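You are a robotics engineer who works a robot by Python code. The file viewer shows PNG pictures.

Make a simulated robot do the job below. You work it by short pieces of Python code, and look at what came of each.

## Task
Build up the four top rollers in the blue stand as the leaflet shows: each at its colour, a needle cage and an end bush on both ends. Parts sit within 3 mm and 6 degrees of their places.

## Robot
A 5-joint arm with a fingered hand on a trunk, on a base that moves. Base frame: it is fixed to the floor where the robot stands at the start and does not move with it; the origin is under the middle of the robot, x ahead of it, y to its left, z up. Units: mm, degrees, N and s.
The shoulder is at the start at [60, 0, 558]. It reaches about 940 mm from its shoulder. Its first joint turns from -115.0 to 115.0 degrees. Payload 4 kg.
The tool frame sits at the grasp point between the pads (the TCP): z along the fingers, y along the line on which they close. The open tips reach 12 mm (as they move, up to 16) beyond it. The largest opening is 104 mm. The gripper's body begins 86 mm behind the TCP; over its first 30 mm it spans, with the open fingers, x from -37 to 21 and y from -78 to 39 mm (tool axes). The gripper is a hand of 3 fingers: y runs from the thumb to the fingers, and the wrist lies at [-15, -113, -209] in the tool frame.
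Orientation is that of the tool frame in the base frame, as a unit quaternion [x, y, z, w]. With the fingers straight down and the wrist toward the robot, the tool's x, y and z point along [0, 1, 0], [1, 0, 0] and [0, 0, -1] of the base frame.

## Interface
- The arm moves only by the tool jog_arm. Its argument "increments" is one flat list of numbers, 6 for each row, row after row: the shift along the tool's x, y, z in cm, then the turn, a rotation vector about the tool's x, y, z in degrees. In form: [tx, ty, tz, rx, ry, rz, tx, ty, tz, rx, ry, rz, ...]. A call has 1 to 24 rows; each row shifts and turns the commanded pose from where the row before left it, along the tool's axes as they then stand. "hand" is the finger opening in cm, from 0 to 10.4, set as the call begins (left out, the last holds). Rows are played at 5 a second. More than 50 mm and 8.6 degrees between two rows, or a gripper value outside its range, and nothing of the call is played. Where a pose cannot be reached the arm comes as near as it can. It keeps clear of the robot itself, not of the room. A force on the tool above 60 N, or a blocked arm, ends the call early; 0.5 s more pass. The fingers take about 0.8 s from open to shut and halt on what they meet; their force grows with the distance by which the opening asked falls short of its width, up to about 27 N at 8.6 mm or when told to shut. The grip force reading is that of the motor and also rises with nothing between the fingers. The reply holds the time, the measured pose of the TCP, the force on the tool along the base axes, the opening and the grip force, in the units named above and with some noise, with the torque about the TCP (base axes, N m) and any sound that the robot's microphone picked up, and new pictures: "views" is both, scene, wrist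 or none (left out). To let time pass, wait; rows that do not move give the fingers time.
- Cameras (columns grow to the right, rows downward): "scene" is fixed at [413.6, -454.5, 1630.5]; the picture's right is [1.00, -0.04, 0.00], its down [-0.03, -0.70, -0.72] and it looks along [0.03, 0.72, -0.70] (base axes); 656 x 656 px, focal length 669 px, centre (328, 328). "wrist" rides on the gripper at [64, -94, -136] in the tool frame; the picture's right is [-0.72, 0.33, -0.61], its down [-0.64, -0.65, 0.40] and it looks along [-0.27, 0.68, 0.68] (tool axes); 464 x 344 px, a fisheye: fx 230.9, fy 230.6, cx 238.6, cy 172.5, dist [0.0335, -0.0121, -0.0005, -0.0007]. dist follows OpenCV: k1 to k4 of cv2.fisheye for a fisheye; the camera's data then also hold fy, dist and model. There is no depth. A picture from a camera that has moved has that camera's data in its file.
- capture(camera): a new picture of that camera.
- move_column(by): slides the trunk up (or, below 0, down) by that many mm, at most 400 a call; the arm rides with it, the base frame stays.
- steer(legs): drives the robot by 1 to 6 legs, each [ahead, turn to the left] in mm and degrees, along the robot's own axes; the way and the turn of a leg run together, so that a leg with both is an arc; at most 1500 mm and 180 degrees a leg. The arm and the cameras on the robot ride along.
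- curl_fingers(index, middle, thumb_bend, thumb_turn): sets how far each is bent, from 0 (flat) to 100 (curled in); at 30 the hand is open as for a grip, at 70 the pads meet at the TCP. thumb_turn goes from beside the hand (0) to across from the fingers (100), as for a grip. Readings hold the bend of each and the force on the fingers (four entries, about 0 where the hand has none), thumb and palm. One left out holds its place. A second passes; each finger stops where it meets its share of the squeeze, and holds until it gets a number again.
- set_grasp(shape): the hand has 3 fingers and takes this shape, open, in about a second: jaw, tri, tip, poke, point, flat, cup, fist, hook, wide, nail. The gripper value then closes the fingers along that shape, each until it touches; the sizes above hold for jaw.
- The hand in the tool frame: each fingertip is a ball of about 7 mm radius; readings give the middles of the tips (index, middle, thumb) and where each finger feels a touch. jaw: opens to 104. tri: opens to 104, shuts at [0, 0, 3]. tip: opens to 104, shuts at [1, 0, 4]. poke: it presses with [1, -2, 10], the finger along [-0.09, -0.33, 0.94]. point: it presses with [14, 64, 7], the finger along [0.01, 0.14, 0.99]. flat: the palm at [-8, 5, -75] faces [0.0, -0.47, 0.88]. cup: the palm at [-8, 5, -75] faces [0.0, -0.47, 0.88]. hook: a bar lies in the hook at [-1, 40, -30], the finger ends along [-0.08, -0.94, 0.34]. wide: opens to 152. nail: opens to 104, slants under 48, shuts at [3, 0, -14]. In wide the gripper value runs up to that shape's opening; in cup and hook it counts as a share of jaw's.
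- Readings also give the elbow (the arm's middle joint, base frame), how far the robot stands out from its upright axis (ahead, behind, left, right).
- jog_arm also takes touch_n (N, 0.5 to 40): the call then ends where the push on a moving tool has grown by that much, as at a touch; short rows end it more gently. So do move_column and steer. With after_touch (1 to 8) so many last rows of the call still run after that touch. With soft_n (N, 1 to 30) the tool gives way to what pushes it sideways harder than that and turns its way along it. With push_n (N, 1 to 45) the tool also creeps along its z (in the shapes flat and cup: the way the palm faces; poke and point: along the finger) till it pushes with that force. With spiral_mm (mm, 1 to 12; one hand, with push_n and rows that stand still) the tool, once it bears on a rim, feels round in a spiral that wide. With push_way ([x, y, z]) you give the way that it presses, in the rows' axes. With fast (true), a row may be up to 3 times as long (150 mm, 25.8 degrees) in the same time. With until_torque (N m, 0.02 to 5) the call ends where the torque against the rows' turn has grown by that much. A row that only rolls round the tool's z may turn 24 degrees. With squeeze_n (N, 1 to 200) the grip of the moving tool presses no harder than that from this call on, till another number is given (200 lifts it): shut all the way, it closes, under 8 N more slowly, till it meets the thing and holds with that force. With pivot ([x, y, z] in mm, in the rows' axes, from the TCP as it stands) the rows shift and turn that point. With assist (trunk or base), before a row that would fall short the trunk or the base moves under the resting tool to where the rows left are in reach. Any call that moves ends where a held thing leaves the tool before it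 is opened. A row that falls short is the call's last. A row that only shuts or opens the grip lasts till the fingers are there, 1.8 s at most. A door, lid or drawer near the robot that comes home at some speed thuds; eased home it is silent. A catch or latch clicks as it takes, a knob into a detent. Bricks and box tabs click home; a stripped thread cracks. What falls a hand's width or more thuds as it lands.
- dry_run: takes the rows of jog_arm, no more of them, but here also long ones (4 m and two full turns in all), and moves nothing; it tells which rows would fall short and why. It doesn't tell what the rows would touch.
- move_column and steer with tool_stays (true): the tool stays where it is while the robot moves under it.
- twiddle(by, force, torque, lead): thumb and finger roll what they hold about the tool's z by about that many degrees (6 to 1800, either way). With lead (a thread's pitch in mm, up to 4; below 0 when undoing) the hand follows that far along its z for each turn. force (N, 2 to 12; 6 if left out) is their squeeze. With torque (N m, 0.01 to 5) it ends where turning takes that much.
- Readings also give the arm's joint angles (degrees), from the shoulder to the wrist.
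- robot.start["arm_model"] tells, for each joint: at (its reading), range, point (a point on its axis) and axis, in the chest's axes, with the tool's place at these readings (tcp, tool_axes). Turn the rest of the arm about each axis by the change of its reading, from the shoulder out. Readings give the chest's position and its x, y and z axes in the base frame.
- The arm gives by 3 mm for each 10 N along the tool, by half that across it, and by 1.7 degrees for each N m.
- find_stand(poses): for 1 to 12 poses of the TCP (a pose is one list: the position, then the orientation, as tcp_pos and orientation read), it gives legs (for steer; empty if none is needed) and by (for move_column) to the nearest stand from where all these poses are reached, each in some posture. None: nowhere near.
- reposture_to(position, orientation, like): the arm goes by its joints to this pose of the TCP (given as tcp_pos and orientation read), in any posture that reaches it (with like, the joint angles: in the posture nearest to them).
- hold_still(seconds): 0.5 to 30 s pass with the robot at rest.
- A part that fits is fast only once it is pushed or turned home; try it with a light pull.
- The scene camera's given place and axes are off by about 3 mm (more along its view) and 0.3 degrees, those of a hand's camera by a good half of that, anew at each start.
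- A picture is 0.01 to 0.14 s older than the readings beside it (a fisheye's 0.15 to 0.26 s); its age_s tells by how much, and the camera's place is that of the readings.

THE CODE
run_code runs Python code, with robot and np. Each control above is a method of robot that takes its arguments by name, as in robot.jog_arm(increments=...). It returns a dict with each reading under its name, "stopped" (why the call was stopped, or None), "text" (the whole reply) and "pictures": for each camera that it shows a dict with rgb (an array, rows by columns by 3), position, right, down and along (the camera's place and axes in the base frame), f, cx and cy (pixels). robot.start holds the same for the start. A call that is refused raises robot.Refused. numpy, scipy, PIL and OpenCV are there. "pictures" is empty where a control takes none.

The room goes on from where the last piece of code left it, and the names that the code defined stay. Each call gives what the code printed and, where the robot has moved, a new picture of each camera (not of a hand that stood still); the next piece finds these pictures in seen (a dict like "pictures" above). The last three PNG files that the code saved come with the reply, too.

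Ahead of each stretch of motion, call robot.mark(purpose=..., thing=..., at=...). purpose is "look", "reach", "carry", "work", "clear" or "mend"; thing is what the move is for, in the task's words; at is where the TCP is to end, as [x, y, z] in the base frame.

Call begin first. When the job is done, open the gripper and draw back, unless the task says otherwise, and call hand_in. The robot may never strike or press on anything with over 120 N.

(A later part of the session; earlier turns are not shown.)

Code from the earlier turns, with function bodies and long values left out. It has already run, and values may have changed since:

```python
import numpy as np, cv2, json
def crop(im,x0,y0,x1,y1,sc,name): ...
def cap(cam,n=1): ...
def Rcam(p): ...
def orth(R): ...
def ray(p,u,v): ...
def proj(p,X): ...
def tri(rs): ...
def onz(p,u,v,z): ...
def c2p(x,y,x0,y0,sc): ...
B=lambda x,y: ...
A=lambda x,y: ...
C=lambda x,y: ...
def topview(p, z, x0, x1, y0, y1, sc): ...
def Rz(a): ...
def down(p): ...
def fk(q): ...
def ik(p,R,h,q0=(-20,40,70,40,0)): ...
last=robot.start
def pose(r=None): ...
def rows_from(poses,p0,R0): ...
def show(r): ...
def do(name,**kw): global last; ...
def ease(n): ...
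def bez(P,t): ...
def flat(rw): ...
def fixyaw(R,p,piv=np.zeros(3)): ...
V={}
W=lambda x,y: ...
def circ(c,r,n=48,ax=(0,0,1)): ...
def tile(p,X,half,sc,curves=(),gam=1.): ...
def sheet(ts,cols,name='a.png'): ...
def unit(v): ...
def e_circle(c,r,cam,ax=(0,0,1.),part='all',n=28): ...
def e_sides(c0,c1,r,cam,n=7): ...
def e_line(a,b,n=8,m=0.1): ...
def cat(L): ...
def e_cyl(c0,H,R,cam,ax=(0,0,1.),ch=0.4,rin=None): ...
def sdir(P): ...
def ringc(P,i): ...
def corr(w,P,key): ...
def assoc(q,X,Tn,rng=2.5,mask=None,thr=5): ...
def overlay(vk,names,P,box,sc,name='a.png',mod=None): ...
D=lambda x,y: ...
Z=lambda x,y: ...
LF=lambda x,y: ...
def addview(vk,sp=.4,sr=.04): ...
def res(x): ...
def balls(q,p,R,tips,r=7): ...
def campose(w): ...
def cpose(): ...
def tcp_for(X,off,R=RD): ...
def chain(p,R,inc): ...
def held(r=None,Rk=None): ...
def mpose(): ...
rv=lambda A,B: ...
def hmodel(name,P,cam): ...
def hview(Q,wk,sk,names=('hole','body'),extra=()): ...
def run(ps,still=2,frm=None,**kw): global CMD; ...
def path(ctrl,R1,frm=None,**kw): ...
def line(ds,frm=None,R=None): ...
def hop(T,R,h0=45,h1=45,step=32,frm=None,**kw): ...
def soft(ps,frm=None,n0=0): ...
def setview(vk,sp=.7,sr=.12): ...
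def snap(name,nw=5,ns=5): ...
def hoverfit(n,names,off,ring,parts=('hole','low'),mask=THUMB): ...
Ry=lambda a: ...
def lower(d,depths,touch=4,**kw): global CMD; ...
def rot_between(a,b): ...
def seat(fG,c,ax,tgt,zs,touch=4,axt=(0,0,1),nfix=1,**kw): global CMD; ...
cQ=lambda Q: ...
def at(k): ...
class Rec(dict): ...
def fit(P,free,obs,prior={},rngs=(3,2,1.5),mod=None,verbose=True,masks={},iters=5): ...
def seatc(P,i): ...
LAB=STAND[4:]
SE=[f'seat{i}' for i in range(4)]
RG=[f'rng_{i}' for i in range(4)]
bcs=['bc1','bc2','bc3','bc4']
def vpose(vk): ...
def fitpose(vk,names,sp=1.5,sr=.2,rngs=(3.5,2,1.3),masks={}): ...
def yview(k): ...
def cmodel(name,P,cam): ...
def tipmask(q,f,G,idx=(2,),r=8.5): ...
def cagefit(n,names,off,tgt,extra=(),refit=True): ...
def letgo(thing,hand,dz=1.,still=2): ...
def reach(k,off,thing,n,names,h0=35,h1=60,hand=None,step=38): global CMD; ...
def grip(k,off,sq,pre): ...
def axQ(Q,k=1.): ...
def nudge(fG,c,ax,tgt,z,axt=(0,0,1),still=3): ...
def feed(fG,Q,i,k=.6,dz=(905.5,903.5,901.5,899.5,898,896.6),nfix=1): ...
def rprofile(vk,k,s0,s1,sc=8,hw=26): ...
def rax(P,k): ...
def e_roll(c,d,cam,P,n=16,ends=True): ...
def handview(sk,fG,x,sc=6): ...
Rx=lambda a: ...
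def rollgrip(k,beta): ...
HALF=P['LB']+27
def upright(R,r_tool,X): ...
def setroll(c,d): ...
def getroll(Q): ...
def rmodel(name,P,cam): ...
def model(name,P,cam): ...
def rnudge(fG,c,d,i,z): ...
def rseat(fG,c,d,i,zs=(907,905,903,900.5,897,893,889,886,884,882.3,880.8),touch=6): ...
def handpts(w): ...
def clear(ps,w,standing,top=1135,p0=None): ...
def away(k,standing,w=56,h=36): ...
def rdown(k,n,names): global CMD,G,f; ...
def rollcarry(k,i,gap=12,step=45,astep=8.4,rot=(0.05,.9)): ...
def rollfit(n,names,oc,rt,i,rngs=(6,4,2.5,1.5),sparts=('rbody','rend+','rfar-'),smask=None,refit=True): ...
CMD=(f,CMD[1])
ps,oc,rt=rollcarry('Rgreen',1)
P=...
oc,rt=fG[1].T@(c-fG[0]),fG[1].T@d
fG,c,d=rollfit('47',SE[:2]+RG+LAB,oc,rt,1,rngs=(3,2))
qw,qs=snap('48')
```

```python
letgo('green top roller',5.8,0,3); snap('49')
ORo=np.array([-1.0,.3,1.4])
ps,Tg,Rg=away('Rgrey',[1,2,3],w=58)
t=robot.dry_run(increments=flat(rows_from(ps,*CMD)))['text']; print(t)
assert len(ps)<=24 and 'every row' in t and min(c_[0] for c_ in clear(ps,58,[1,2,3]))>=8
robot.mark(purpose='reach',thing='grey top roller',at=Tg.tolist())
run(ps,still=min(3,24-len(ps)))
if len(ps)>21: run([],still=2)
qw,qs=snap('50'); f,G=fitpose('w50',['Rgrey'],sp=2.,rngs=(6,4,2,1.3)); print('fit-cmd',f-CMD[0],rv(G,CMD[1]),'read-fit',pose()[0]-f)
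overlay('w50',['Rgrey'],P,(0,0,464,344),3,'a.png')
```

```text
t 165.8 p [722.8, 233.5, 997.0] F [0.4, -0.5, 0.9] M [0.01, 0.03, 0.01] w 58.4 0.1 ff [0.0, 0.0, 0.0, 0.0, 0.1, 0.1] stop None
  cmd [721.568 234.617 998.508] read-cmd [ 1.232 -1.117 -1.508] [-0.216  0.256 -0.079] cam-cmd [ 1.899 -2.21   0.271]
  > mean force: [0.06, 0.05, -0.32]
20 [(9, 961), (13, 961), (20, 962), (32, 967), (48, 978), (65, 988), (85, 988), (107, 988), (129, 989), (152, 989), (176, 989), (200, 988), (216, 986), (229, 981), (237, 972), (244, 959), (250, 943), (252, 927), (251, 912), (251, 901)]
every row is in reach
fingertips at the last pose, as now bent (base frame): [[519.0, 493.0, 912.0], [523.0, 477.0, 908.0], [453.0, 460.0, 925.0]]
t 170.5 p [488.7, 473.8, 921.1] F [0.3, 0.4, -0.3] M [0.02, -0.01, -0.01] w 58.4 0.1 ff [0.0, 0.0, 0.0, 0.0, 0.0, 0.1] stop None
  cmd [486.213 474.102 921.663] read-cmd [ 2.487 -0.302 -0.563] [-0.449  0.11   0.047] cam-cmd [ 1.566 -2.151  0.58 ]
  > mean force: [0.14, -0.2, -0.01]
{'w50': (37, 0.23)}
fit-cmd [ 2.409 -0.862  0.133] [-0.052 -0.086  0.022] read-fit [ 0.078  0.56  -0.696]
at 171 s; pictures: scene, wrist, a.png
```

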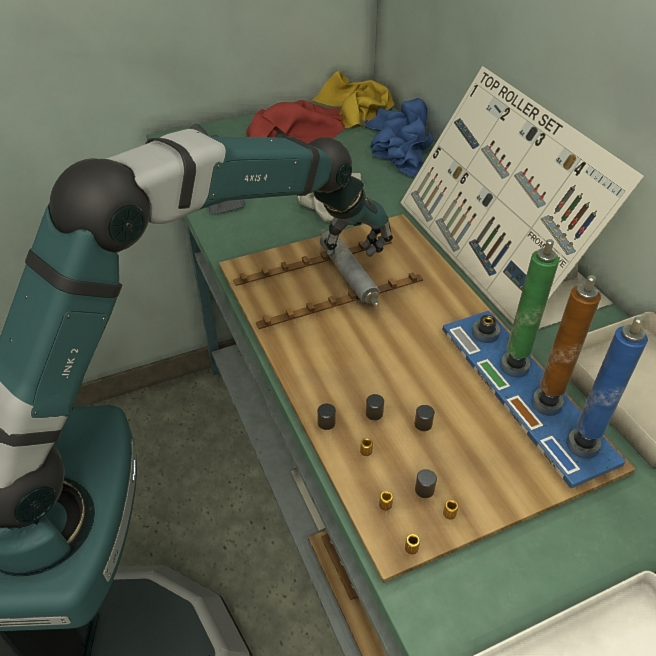

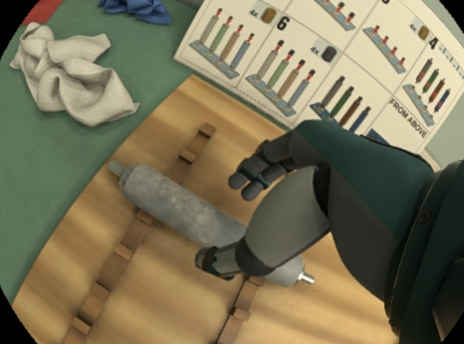

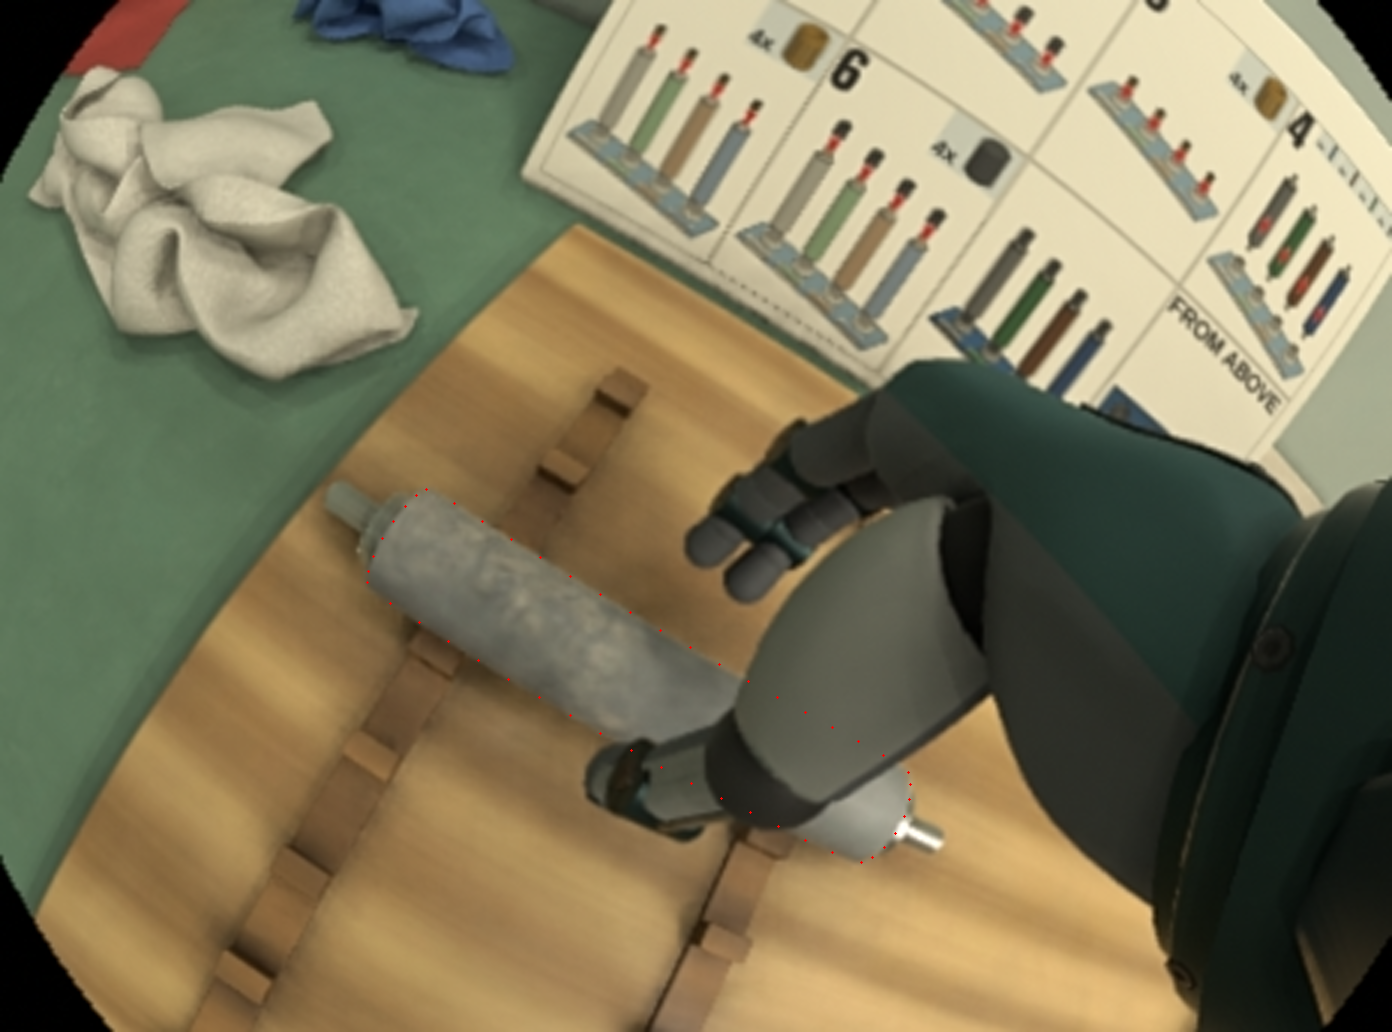

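```python
rdown('Rgrey','51',['Rgrey'])
o=G.T@(rax(P,'Rgrey')[0]-f); assert np.abs(o[:2]).max()<2.5 and -1.5<o[2]<2.4
CMD=(f,CMD[1])
r=run([],still=5,hand=0,squeeze_n=200); print(last['fingertips'])
ps,oc,rt=rollcarry('Rgrey',0)
```

```text
[ -2.297   0.499 -36.074]
t 172.4 p [484.9, 475.2, 885.2] F [-0.1, 0.3, 0.2] M [-0.03, 0.01, -0.01] w 49.4 0.1 ff [0.1, 0.0, 0.1, 0.1, 0.0, 0.1] stop None
  cmd [486.213 474.102 885.663] read-cmd [-1.313  1.098 -0.463] [-0.302  0.296  0.14 ] cam-cmd [-0.731 -0.855  0.742]
  > mean force: [0.06, -0.1, 0.08]
{'w51': (33, 0.25)}
fit-cmd [-0.303  0.363 -0.362] [-0.005  0.012  0.014] read-fit [-1.01   0.735 -0.101] roller in tool [-1.338  0.383  0.917]
t 174.4 p [485.4, 475.2, 885.0] F [0.3, 0.8, 0.2] M [0.0, -0.03, -0.09] w 24.8 27.1 ff [19.3, 8.7, 0.0, 0.1, 26.8, 0.1] stop None
  cmd [485.91  474.465 885.301] read-cmd [-0.51   0.735 -0.301] [-0.384  0.202  0.047] cam-cmd [ 0.068 -1.225  1.003]
  > mean force: [0.8, 0.25, 0.09]
  > touch: [[5.9, 16.3, 3.8], [-11.4, 16.6, 3.3], [0.2, -19.7, 3.2]]
[[5.8, 20.1, 4.7], [-11.2, 19.8, 4.1], [-0.2, -23.8, 3.3]]
[486. 474. 895.] tip [440. 581. 890.] low 873 [-45.  30.  86.  34.  30.] 0.0 [240. 310. 384.] (252, 870)
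[486. 474. 907.] tip [438. 580. 901.] low 884 [-45.  30.  85.  35.  29.] 0.0 [239. 309. 383.] (252, 881)
[486. 474. 921.] tip [428. 573. 908.] low 893 [-46.  29.  84.  37.  22.] 0.0 [233. 305. 380.] (253, 894)
[487. 473. 936.] tip [419. 564. 916.] low 903 [-46.  28.  83.  37.  14.] 0.0 [229. 303. 379.] (255, 909)
[489. 471. 952.] tip [412. 553. 925.] low 914 [-46.  26.  82.  37.   6.] 0.0 [226. 301. 378.] (258, 927)
[492. 467. 970.] tip [409. 540. 934.] low 925 [-46.  25.  83.  37.  -1.] 0.0 [224. 300. 378.] (262, 945)
[497. 461. 987.] tip [411. 524. 942.] low 936 [-46.  23.  83.  35.  -9.] 0.0 [221. 298. 376.] (261, 964)
[ 505.  453. 1004.] tip [418. 507. 949.] low 946 [-45.  21.  85.  33. -16.] 0.0 [215. 293. 371.] (258, 981)
[ 514.  442. 1019.] tip [430. 489. 955.] low 954 [-44.  18.  87.  30. -23.] 0.0 [207. 285. 364.] (254, 996)
[ 526.  429. 1031.] tip [446. 470. 958.] low 961 [-43.  16.  89.  27. -30.] 0.0 [197. 276. 354.] (242, 1009)
[ 539.  415. 1041.] tip [465. 451. 959.] low 966 [-42.  15.  91.  23. -36.] 0.0 [186. 264. 343.] (225, 1020)
[ 554.  401. 1049.] tip [487. 433. 959.] low 969 [-40.  13.  94.  18. -42.] 0.0 [174. 252. 331.] (204, 1030)
[ 569.  387. 1055.] tip [510. 414. 958.] low 971 [-39.  12.  96.  13. -47.] 0.0 [161. 240. 318.] (182, 1037)
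[ 584.  373. 1059.] tip [535. 396. 957.] low 972 [-37.  11.  98.   8. -53.] 0.0 [149. 227. 306.] (160, 1042)
[ 600.  359. 1062.] tip [560. 379. 955.] low 973 [-36.  11. 100.   3. -58.] 0.0 [138. 216. 295.] (139, 1046)
[ 615.  347. 1063.] tip [585. 363. 952.] low 973 [-34.  12. 102.  -2. -63.] 0.0 [127. 205. 284.] (118, 1049)
[ 631.  335. 1064.] tip [610. 347. 950.] low 973 [-33.  12. 103.  -6. -68.] 0.0 [117. 196. 275.] (99, 1041)
[ 646.  325. 1063.] tip [634. 333. 947.] low 972 [-32.  14. 103. -11. -72.] 0.0 [109. 187. 267.] (80, 1030)
[ 660.  317. 1060.] tip [657. 320. 944.] low 971 [-30.  15. 103. -15. -76.] 0.0 [102. 181. 260.] (64, 1019)
[ 673.  310. 1056.] tip [675. 310. 940.] low 968 [-30.  17. 103. -17. -79.] 0.0 [ 94. 174. 253.] (50, 1010)
[ 685.  306. 1050.] tip [687. 306. 934.] low 962 [-29.  19. 101. -18. -79.] 0.0 [ 85. 165. 245.] (39, 1004)
[ 693.  305. 1042.] tip [695. 305. 926.] low 954 [-28.  20. 101. -19. -79.] 0.0 [ 80. 161. 240.] (33, 995)
[ 695.  305. 1033.] tip [697. 305. 917.] low 944 [-28.  21. 101. -20. -79.] 0.0 [ 79. 160. 239.] (32, 986)
23 every row is in reach
at 174 s; pictures: scene, wrist, a.png
```

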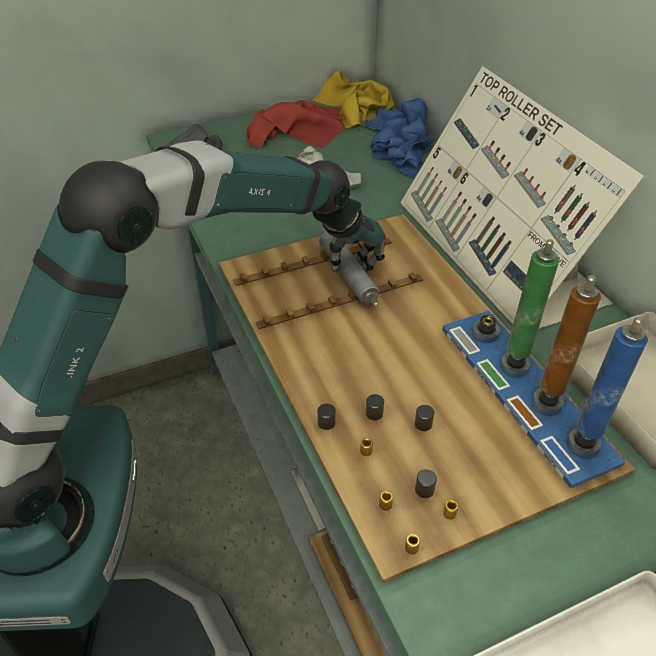

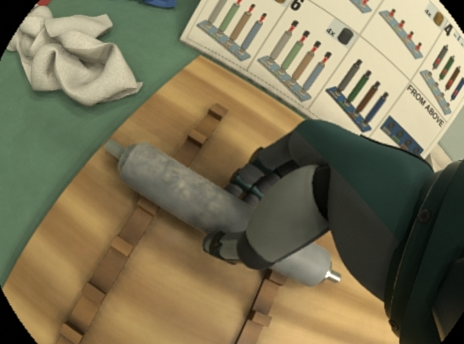

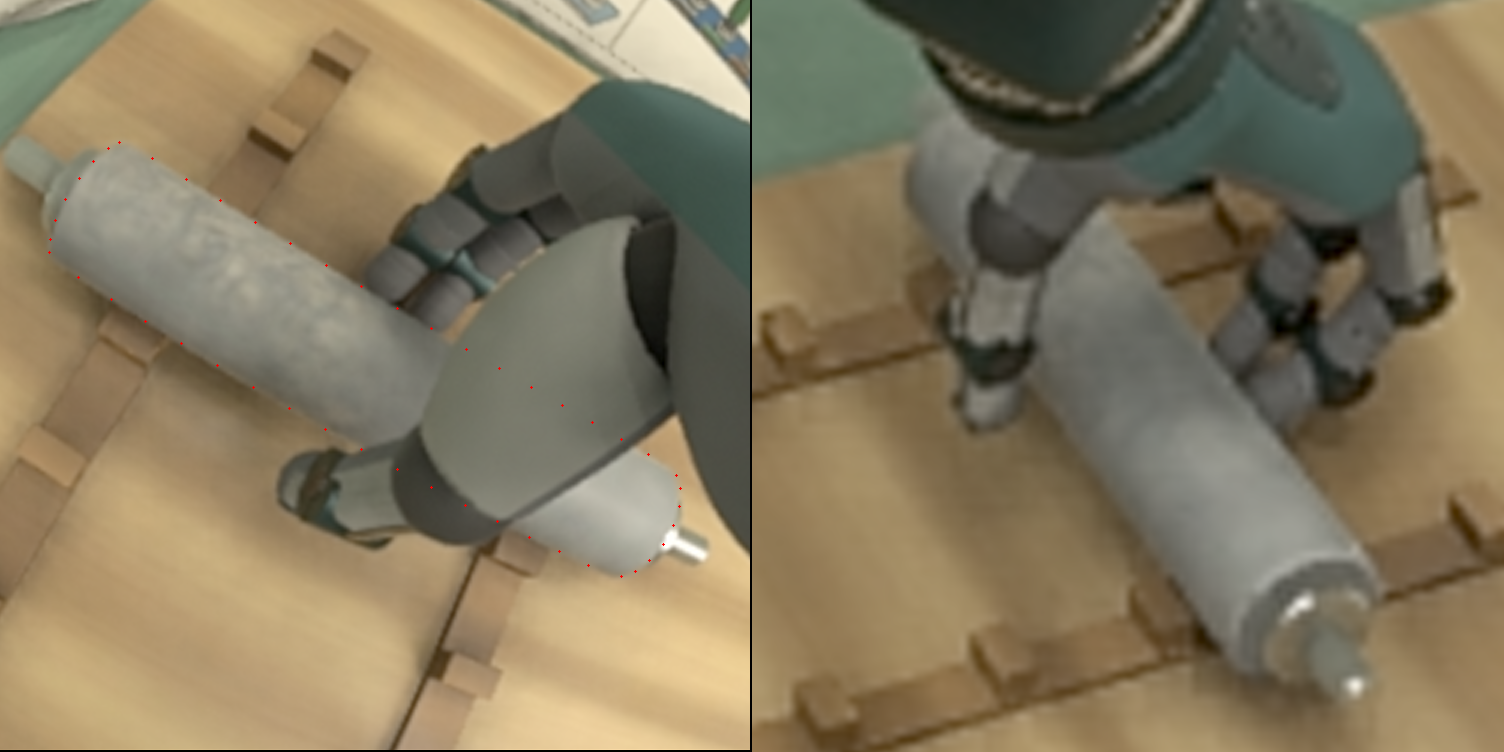

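```python
robot.mark(purpose='carry',thing='grey top roller into the grey place',at=(ps[-1][0]-[0,0,33]).tolist())
r=run(ps,still=0); r=run([],still=2); print(last['fingertips'])
qw,qs=snap('52')
fG,c,d=rollfit('52',SE[:1]+RG+LAB,oc,rt,0)
```

```text
t 180.1 p [693.3, 305.2, 1032.3] F [0.2, -0.4, -8.5] M [0.02, 0.03, 0.01] w 24.7 26.5 ff [17.2, 9.0, 0.1, 0.0, 26.8, 0.0] stop None
  cmd [ 695.173  305.009 1032.548] read-cmd [-1.873  0.191 -0.248] [-0.183  0.173  0.107] cam-cmd [-0.134 -0.699  1.419]
  > touch: [[7.5, 16.7, 4.3], [-9.4, 15.0, 2.9], [0.7, -20.2, 2.9]]
t 180.5 p [693.5, 305.3, 1031.9] F [-0.8, 0.6, -8.1] M [-0.02, 0.01, 0.02] w 24.7 27.3 ff [17.1, 9.1, 0.0, 0.1, 26.8, 0.1] stop None
  cmd [ 695.173  305.009 1032.548] read-cmd [-1.673  0.291 -0.648] [-0.32   0.438  0.129] cam-cmd [-0.017 -0.601  1.006]
  > mean force: [0.12, -0.03, -8.15]
  > touch: [[7.3, 16.4, 4.3], [-10.3, 15.8, 3.3], [1.6, -19.7, 2.6]]
[[7.3, 19.2, 3.7], [-11.2, 19.8, 4.1], [1.0, -23.8, 2.3]]
{'w52': (132, 0.17)}
fit-cmd [-1.592  1.4    1.237] [ 0.115  0.022 -0.029] read-fit [-0.081 -1.11  -1.885]
{'w52': (81, 0.06), 's52': (88, 0.17)}
LB,RR 87.12 17.77 in tool [ 0.135 -1.507  1.444] [0.959 0.008 0.285] was [0.662 0.083 1.917] [ 0.958 -0.025  0.286]
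tilt deg [-0.236 -1.987] tip [695.112 308.686 918.42 ] target-tip [  1.702  -3.857 -13.904]
at 181 s; pictures: scene, wrist, a.png, b.png
```

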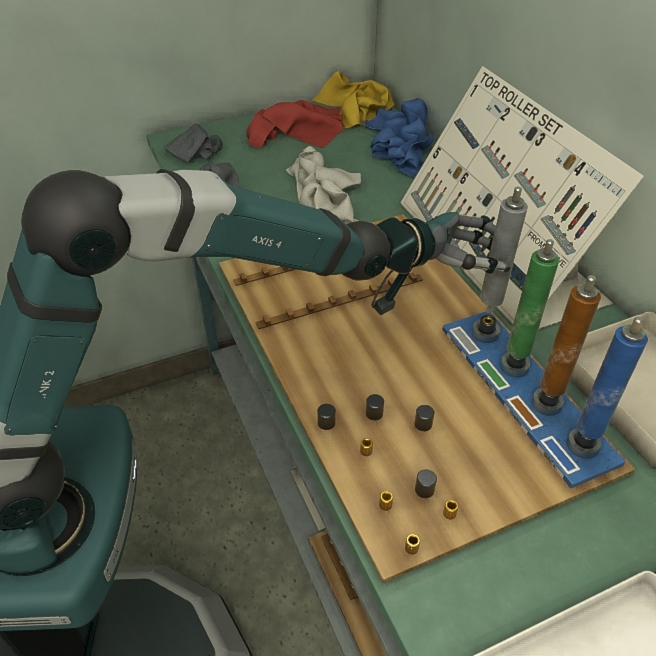

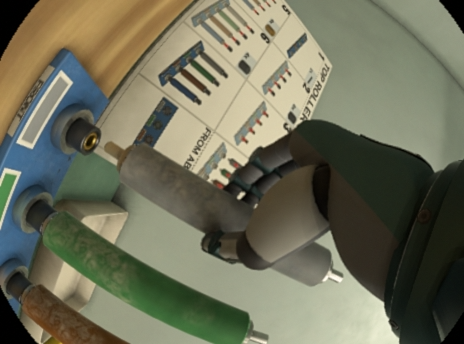

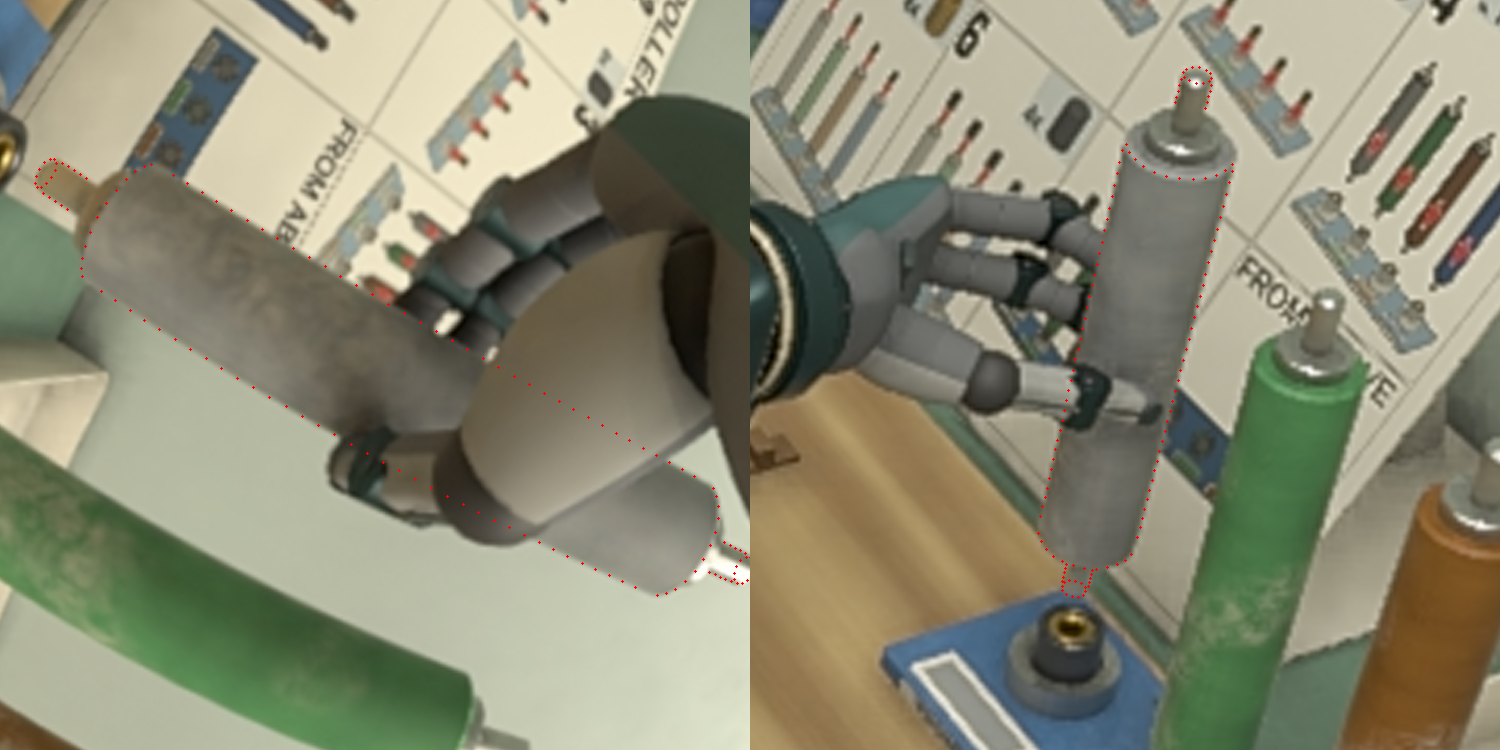

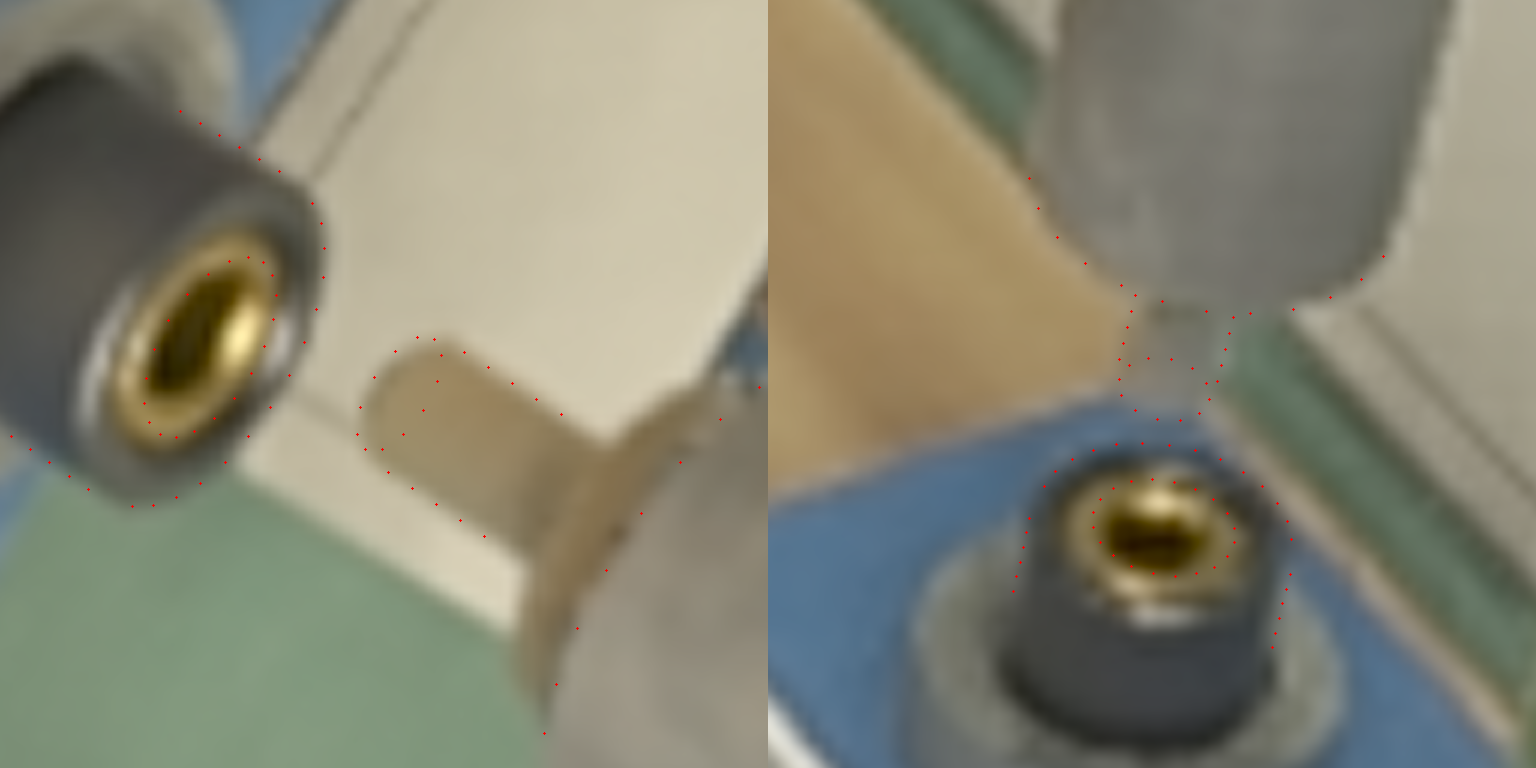

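```python
P,sd=fit(P,['s0x','s0y'],{'s50':SE[:1],'s52':SE[:1],'w52':SE[:1]},rngs=(1.5,1.2)); print(seatc(P,0))
oc,rt=fG[1].T@(c-fG[0]),fG[1].T@d
rnudge(fG,c,d,0,908)
qw,qs=snap('53')
fG,c,d=rollfit('53',SE[:1]+RG+LAB,oc,rt,0,rngs=(3,2))
```

```text
{'s50': (45, 0.21), 's52': (45, 0.33), 'w52': (46, 0.2)}
[696.765 304.829 904.516]
t 182.0 p [697.0, 304.5, 1022.8] F [0.3, -0.1, -8.4] M [0.0, 0.01, -0.02] w 24.7 27.1 ff [17.4, 9.0, 0.0, 0.0, 26.6, 0.0] stop None
  cmd [ 695.694  306.546 1023.38 ] read-cmd [ 1.306 -2.046 -0.58 ] [-0.457  0.362 -0.154] cam-cmd [ 0.893 -1.555 -0.07 ]
  > mean force: [0.0, -0.02, -8.17]
  > touch: [[6.8, 16.2, 4.3], [-10.2, 15.4, 3.0], [1.3, -19.9, 2.9]]
{'w53': (135, 0.1)}
fit-cmd [-0.37  -0.555  0.845] [ 0.001  0.037 -0.076] read-fit [ 1.676 -1.49  -1.424]
{'w53': (81, 0.14), 's53': (88, 0.17)}
LB,RR 87.18 17.8 in tool [ 0.017 -1.355  1.564] [0.959 0.007 0.285] was [ 0.135 -1.507  1.444] [0.959 0.008 0.285]
tilt deg [0.042 0.078] tip [696.48  304.24  908.921] target-tip [ 0.285  0.588 -4.405]
at 182 s; pictures: scene, wrist, a.png, b.png
```

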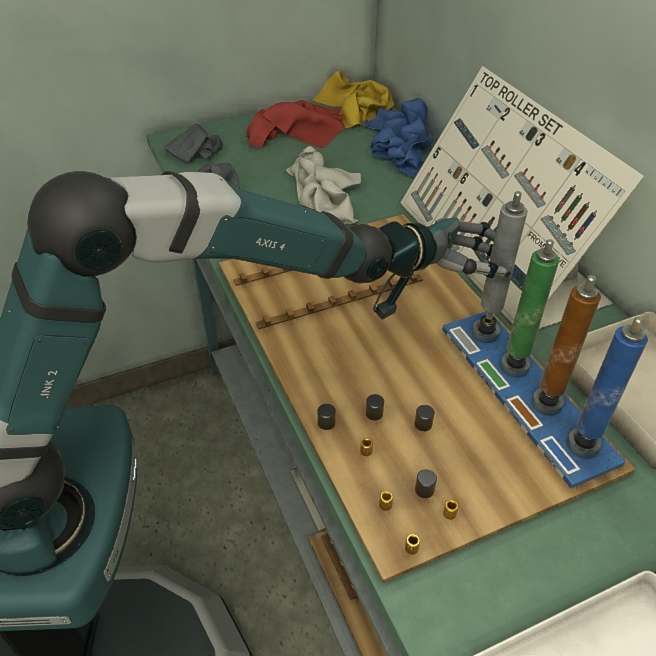

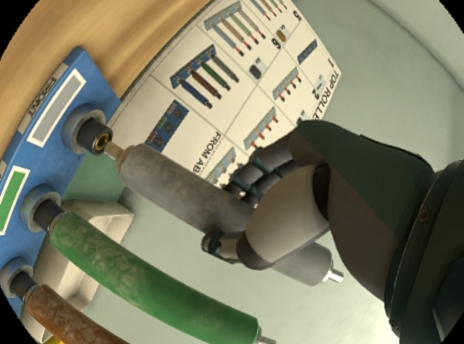

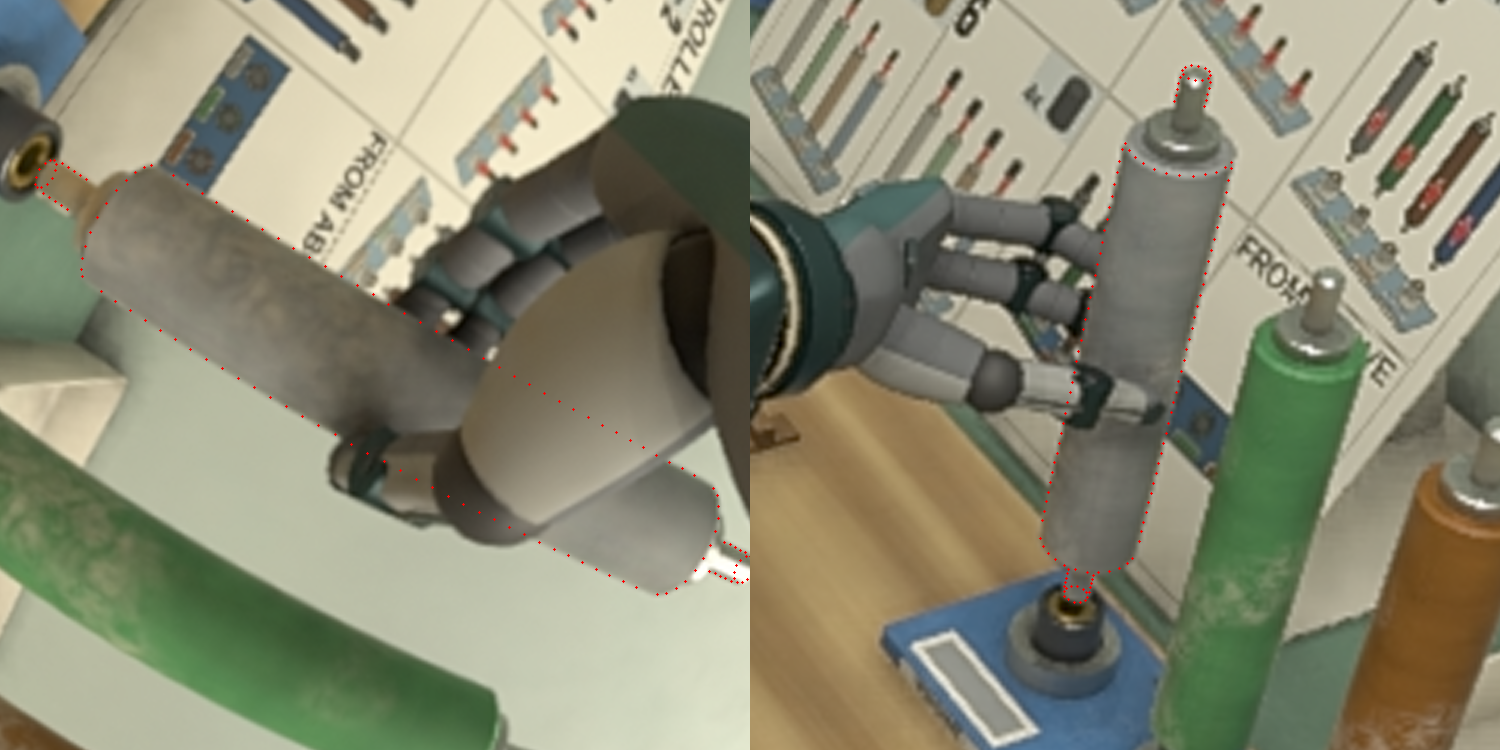

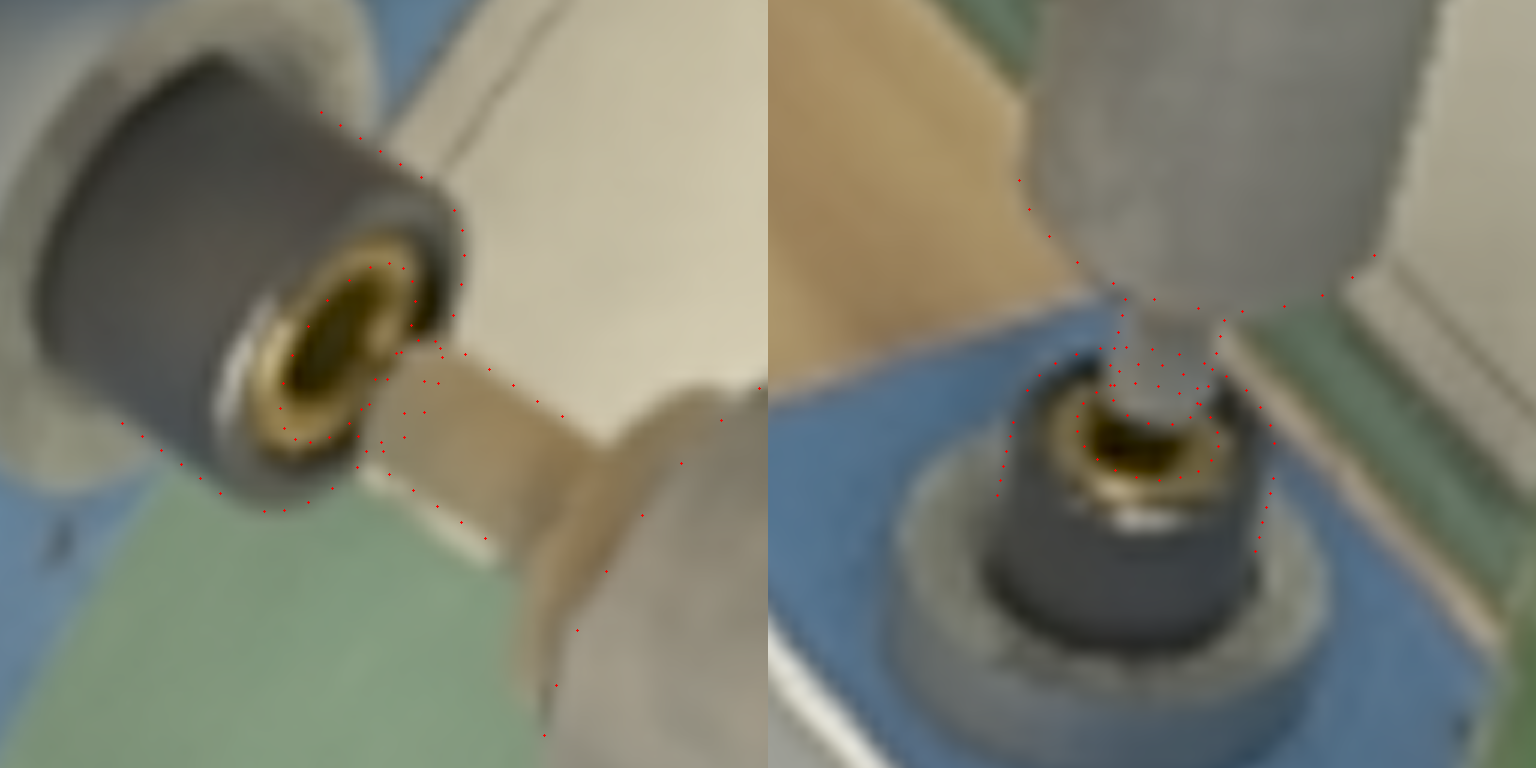

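```python
r=seat(fG,c+HALF*d+[.4,.1,0],-d,seatc(P,0),(907,905,903,900.5,897,893,889,886,884,882.3,880.6),touch=6,nfix=1)
qw,qs=snap('54')
sheet([tile(qw,seatc(P,0),40,9,gam=.7),tile(qs,seatc(P,0),30,12,gam=.7)],2)
```

```text
t 184.4 p [696.4, 305.8, 995.8] F [0.4, 0.1, -4.4] M [0.05, -0.02, 0.0] w 24.7 27.4 ff [17.4, 9.3, 0.1, 0.0, 26.9, 0.0] stop None
  cmd [695.122 306.319 995.905] read-cmd [ 1.278 -0.519 -0.105] [-0.452  0.268 -0.067] cam-cmd [ 0.824 -3.474  2.672]
  > touch: [[7.3, 15.4, 4.3], [-9.5, 16.3, 3.0], [-0.2, -20.1, 2.7]]
  held point now at z 881.9
at 184 s; pictures: scene, wrist, a.png
```

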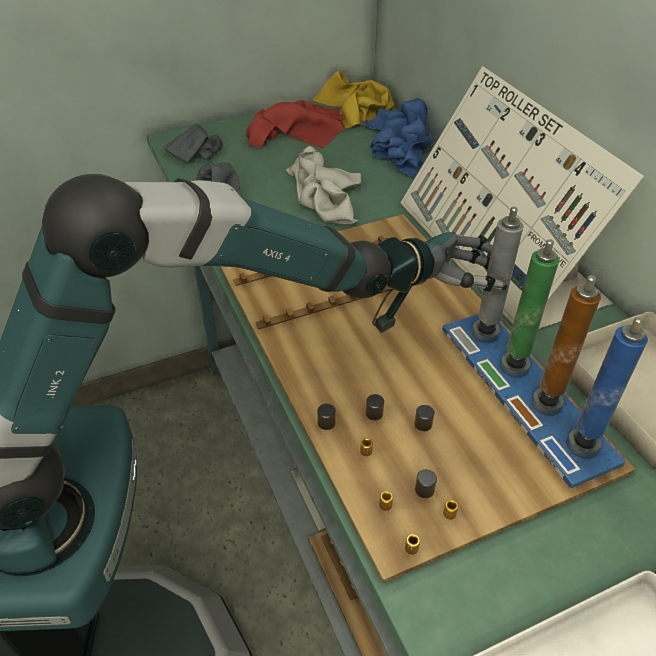

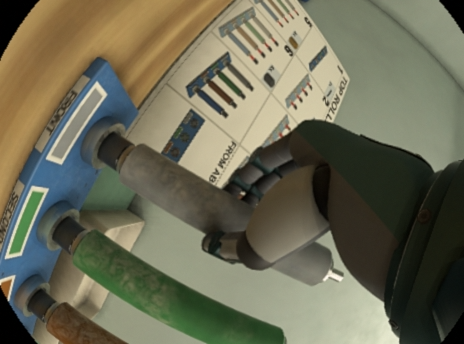

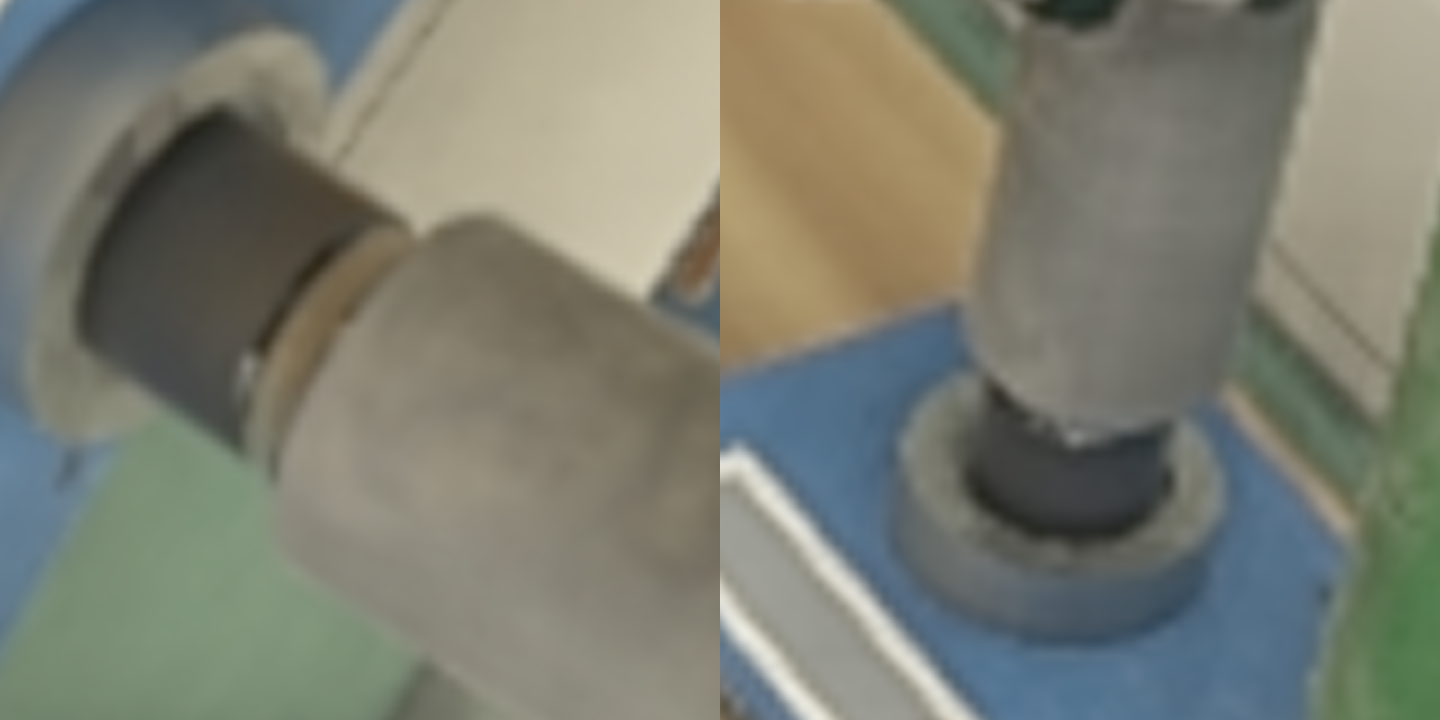

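```python
letgo('grey top roller',5.6,0,3); snap('55')
OCT=np.array([-1.1,1.0,19.0])
T,R=tcp_for(at('c4'),OCT); p0,R0=CMD; zh=unit(R0[:,2]*[1,1,0]); Th=T+[0,0,32]
ps=path([p0-zh*80,p0-zh*190+[0,0,15],Th+[20,30,130],Th+[0,0,70],Th],R,step=45,astep=8.4,rot=(.11,.93))
cl=clear(ps,56,range(4)); print(len(ps),cl); q=ik(p0,R0,958,(-28,24,103,-26,-80))[0]
for p,Rk in ps: q,e=ik(p,Rk,958,q); print(p.round(),q.round(),round(e,1))
t=robot.dry_run(increments=flat(rows_from(ps,*CMD)))['text']; print(t)
```

```text
t 186.6 p [697.1, 305.3, 994.3] F [-0.2, -0.3, -0.5] M [0.01, -0.01, 0.01] w 56.0 0.0 ff [0.0, 0.0, 0.0, 0.0, 0.1, 0.0] stop None
  cmd [695.122 306.319 995.905] read-cmd [ 1.978 -1.019 -1.605] [-0.452  0.268 -0.067] cam-cmd [ 1.582 -1.547 -0.792]
  > mean force: [0.15, 0.08, -0.54]
21 [(9, 952), (11, 952), (18, 953), (28, 955), (40, 961), (53, 970), (66, 981), (79, 992), (93, 993), (106, 994), (119, 993), (131, 991), (146, 988), (158, 983), (166, 976), (175, 966), (183, 954), (188, 940), (192, 926), (195, 913), (196, 902)]
[684. 308. 996.] [-29.  23. 104. -24. -80.] 0.0
[671. 310. 996.] [-30.  21. 107. -25. -80.] 0.0
[656. 311. 997.] [-30.  19. 110. -26. -80.] 0.0
[639. 312. 999.] [-31.  17. 112. -25. -77.] 0.0
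[ 620.  309. 1001.] [-32.  14. 114. -22. -73.] 0.0
[ 600.  303. 1003.] [-32.  10. 117. -20. -68.] 0.0
[ 581.  293. 1006.] [-32.   7. 119. -16. -63.] 0.0
[ 564.  279. 1008.] [-31.   3. 121. -12. -58.] 0.0
[ 549.  261. 1010.] [-30.  -0. 123.  -8. -53.] 0.0
[ 536.  241. 1011.] [-29.  -3. 124.  -3. -47.] 0.0
[ 526.  220. 1011.] [-27.  -6. 125.   2. -42.] 0.0
[ 517.  198. 1009.] [-25.  -8. 125.   7. -36.] 0.0
[ 509.  177. 1006.] [-22.  -9. 125.  11. -31.] 0.0
[ 503.  156. 1000.] [-20. -10. 125.  15. -25.] 0.0
[498. 136. 992.] [-17. -10. 125.  18. -20.] 0.0
[494. 120. 981.] [-15. -10. 126.  20. -14.] 0.0
[491. 107. 967.] [-13.  -9. 126.  22.  -9.] 0.0
[489.  98. 952.] [-11.  -7. 127.  22.  -4.] 0.0
[487.  94. 937.] [-10.  -6. 127.  22.  -0.] 0.0
[486.  93. 924.] [-10.  -5. 129.  19.  -0.] 0.0
[486.  92. 913.] [-10.  -4. 130.  17.  -0.] 0.0
every row is in reach
fingertips at the last pose, as now bent (base frame): [[521.0, 102.0, 908.0], [524.0, 85.0, 909.0], [452.0, 83.0, 910.0]]
at 187 s; pictures: scene, wrist
```

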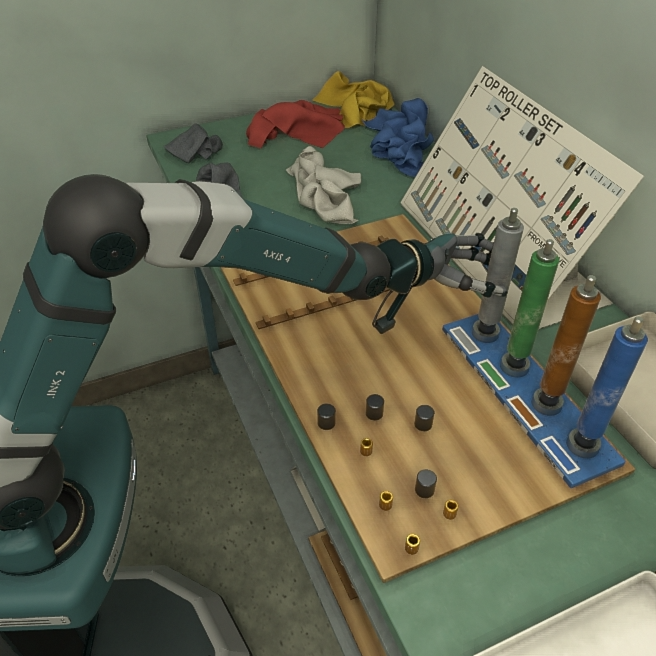

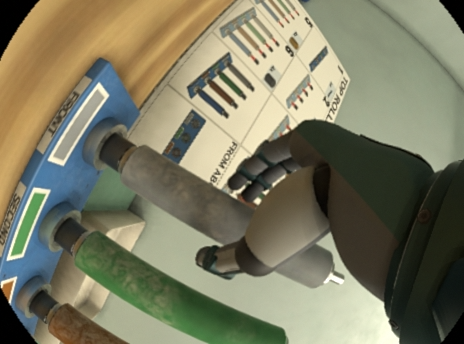

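```python
ps=path([p0-zh*80,p0-zh*190+[0,0,15],T+[15,20,190],T+[0,0,130],T+[0,0,70],T],R,step=45,astep=8.4,rot=(.1,.88))
cl=clear(ps,56,range(4)); print(len(ps),cl); print([p.round().tolist() for p,_ in ps[-5:]])
t=robot.dry_run(increments=flat(rows_from(ps,*CMD)))['text']; assert 'every row' in t and min(c_[0] for c_ in cl)>=8 and len(ps)<=23
robot.mark(purpose='reach',thing='upper needle cage for the grey roller',at=T.tolist())
run(soft(ps),still=0); run([],still=2,hand=3.2)
def look(k,n,names):
    global CMD
    qw,qs=snap(n); f,G=fitpose('w'+n,names,sp=2.,rngs=(5,3.5,2,1.3)); print('fit-cmd',f-CMD[0],rv(G,CMD[1]),'read-fit',pose()[0]-f,'part in tool',G.T@(at(k)-f))
    CMD=(f,CMD[1]); q=corr(V['w'+n],P,'w'+n)
    sheet([tile(q,f+[0,0,-10],40,9,[model(k,P,q['position'])[0]],gam=.7),tile(qs,f+[0,0,-5],30,12,[model(k,P,qs['position'])[0]],gam=.7)],2)
look('c4','56',['c4','c6','c7','c8']+bcs+LAB)
```

```text
22 [(9, 952), (12, 952), (19, 953), (29, 956), (41, 963), (54, 973), (68, 985), (81, 997), (95, 1000), (110, 1002), (124, 1004), (139, 1004), (156, 1000), (166, 993), (175, 982), (185, 966), (190, 947), (193, 929), (195, 911), (196, 895), (196, 881), (196, 870)]
[[487.0, 95.0, 941.0], [486.0, 93.0, 923.0], [486.0, 92.0, 907.0], [486.0, 92.0, 893.0], [486.0, 92.0, 881.0]]
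t 191.6 p [487.3, 90.7, 879.5] F [0.9, 0.5, -0.6] M [0.03, 0.0, 0.01] w 56.0 0.1 ff [0.0, 0.0, 0.0, 0.1, 0.0, 0.0] stop None
  cmd [486.204  92.266 881.46 ] read-cmd [ 1.096 -1.566 -1.96 ] [-0.323 -0.029  0.149] cam-cmd [ 0.981 -2.129 -1.33 ]
t 192.8 p [487.4, 90.6, 880.0] F [0.0, 0.0, -0.5] M [0.02, 0.02, 0.01] w 31.3 0.0 ff [0.0, 0.0, 0.1, 0.0, 0.1, 0.0] stop None
  cmd [486.204  92.266 881.46 ] read-cmd [ 1.196 -1.666 -1.46 ] [-0.323 -0.029  0.149] cam-cmd [ 1.019 -2.225 -0.825]
  > mean force: [-0.18, 0.07, 0.1]
{'w56': (331, 0.3)}
fit-cmd [ 1.957 -2.03  -0.307] [-0.027  0.357 -0.174] read-fit [-0.762  0.364 -1.153] part in tool [ 1.232 -0.453 18.697]
at 193 s; pictures: scene, wrist, a.png
```

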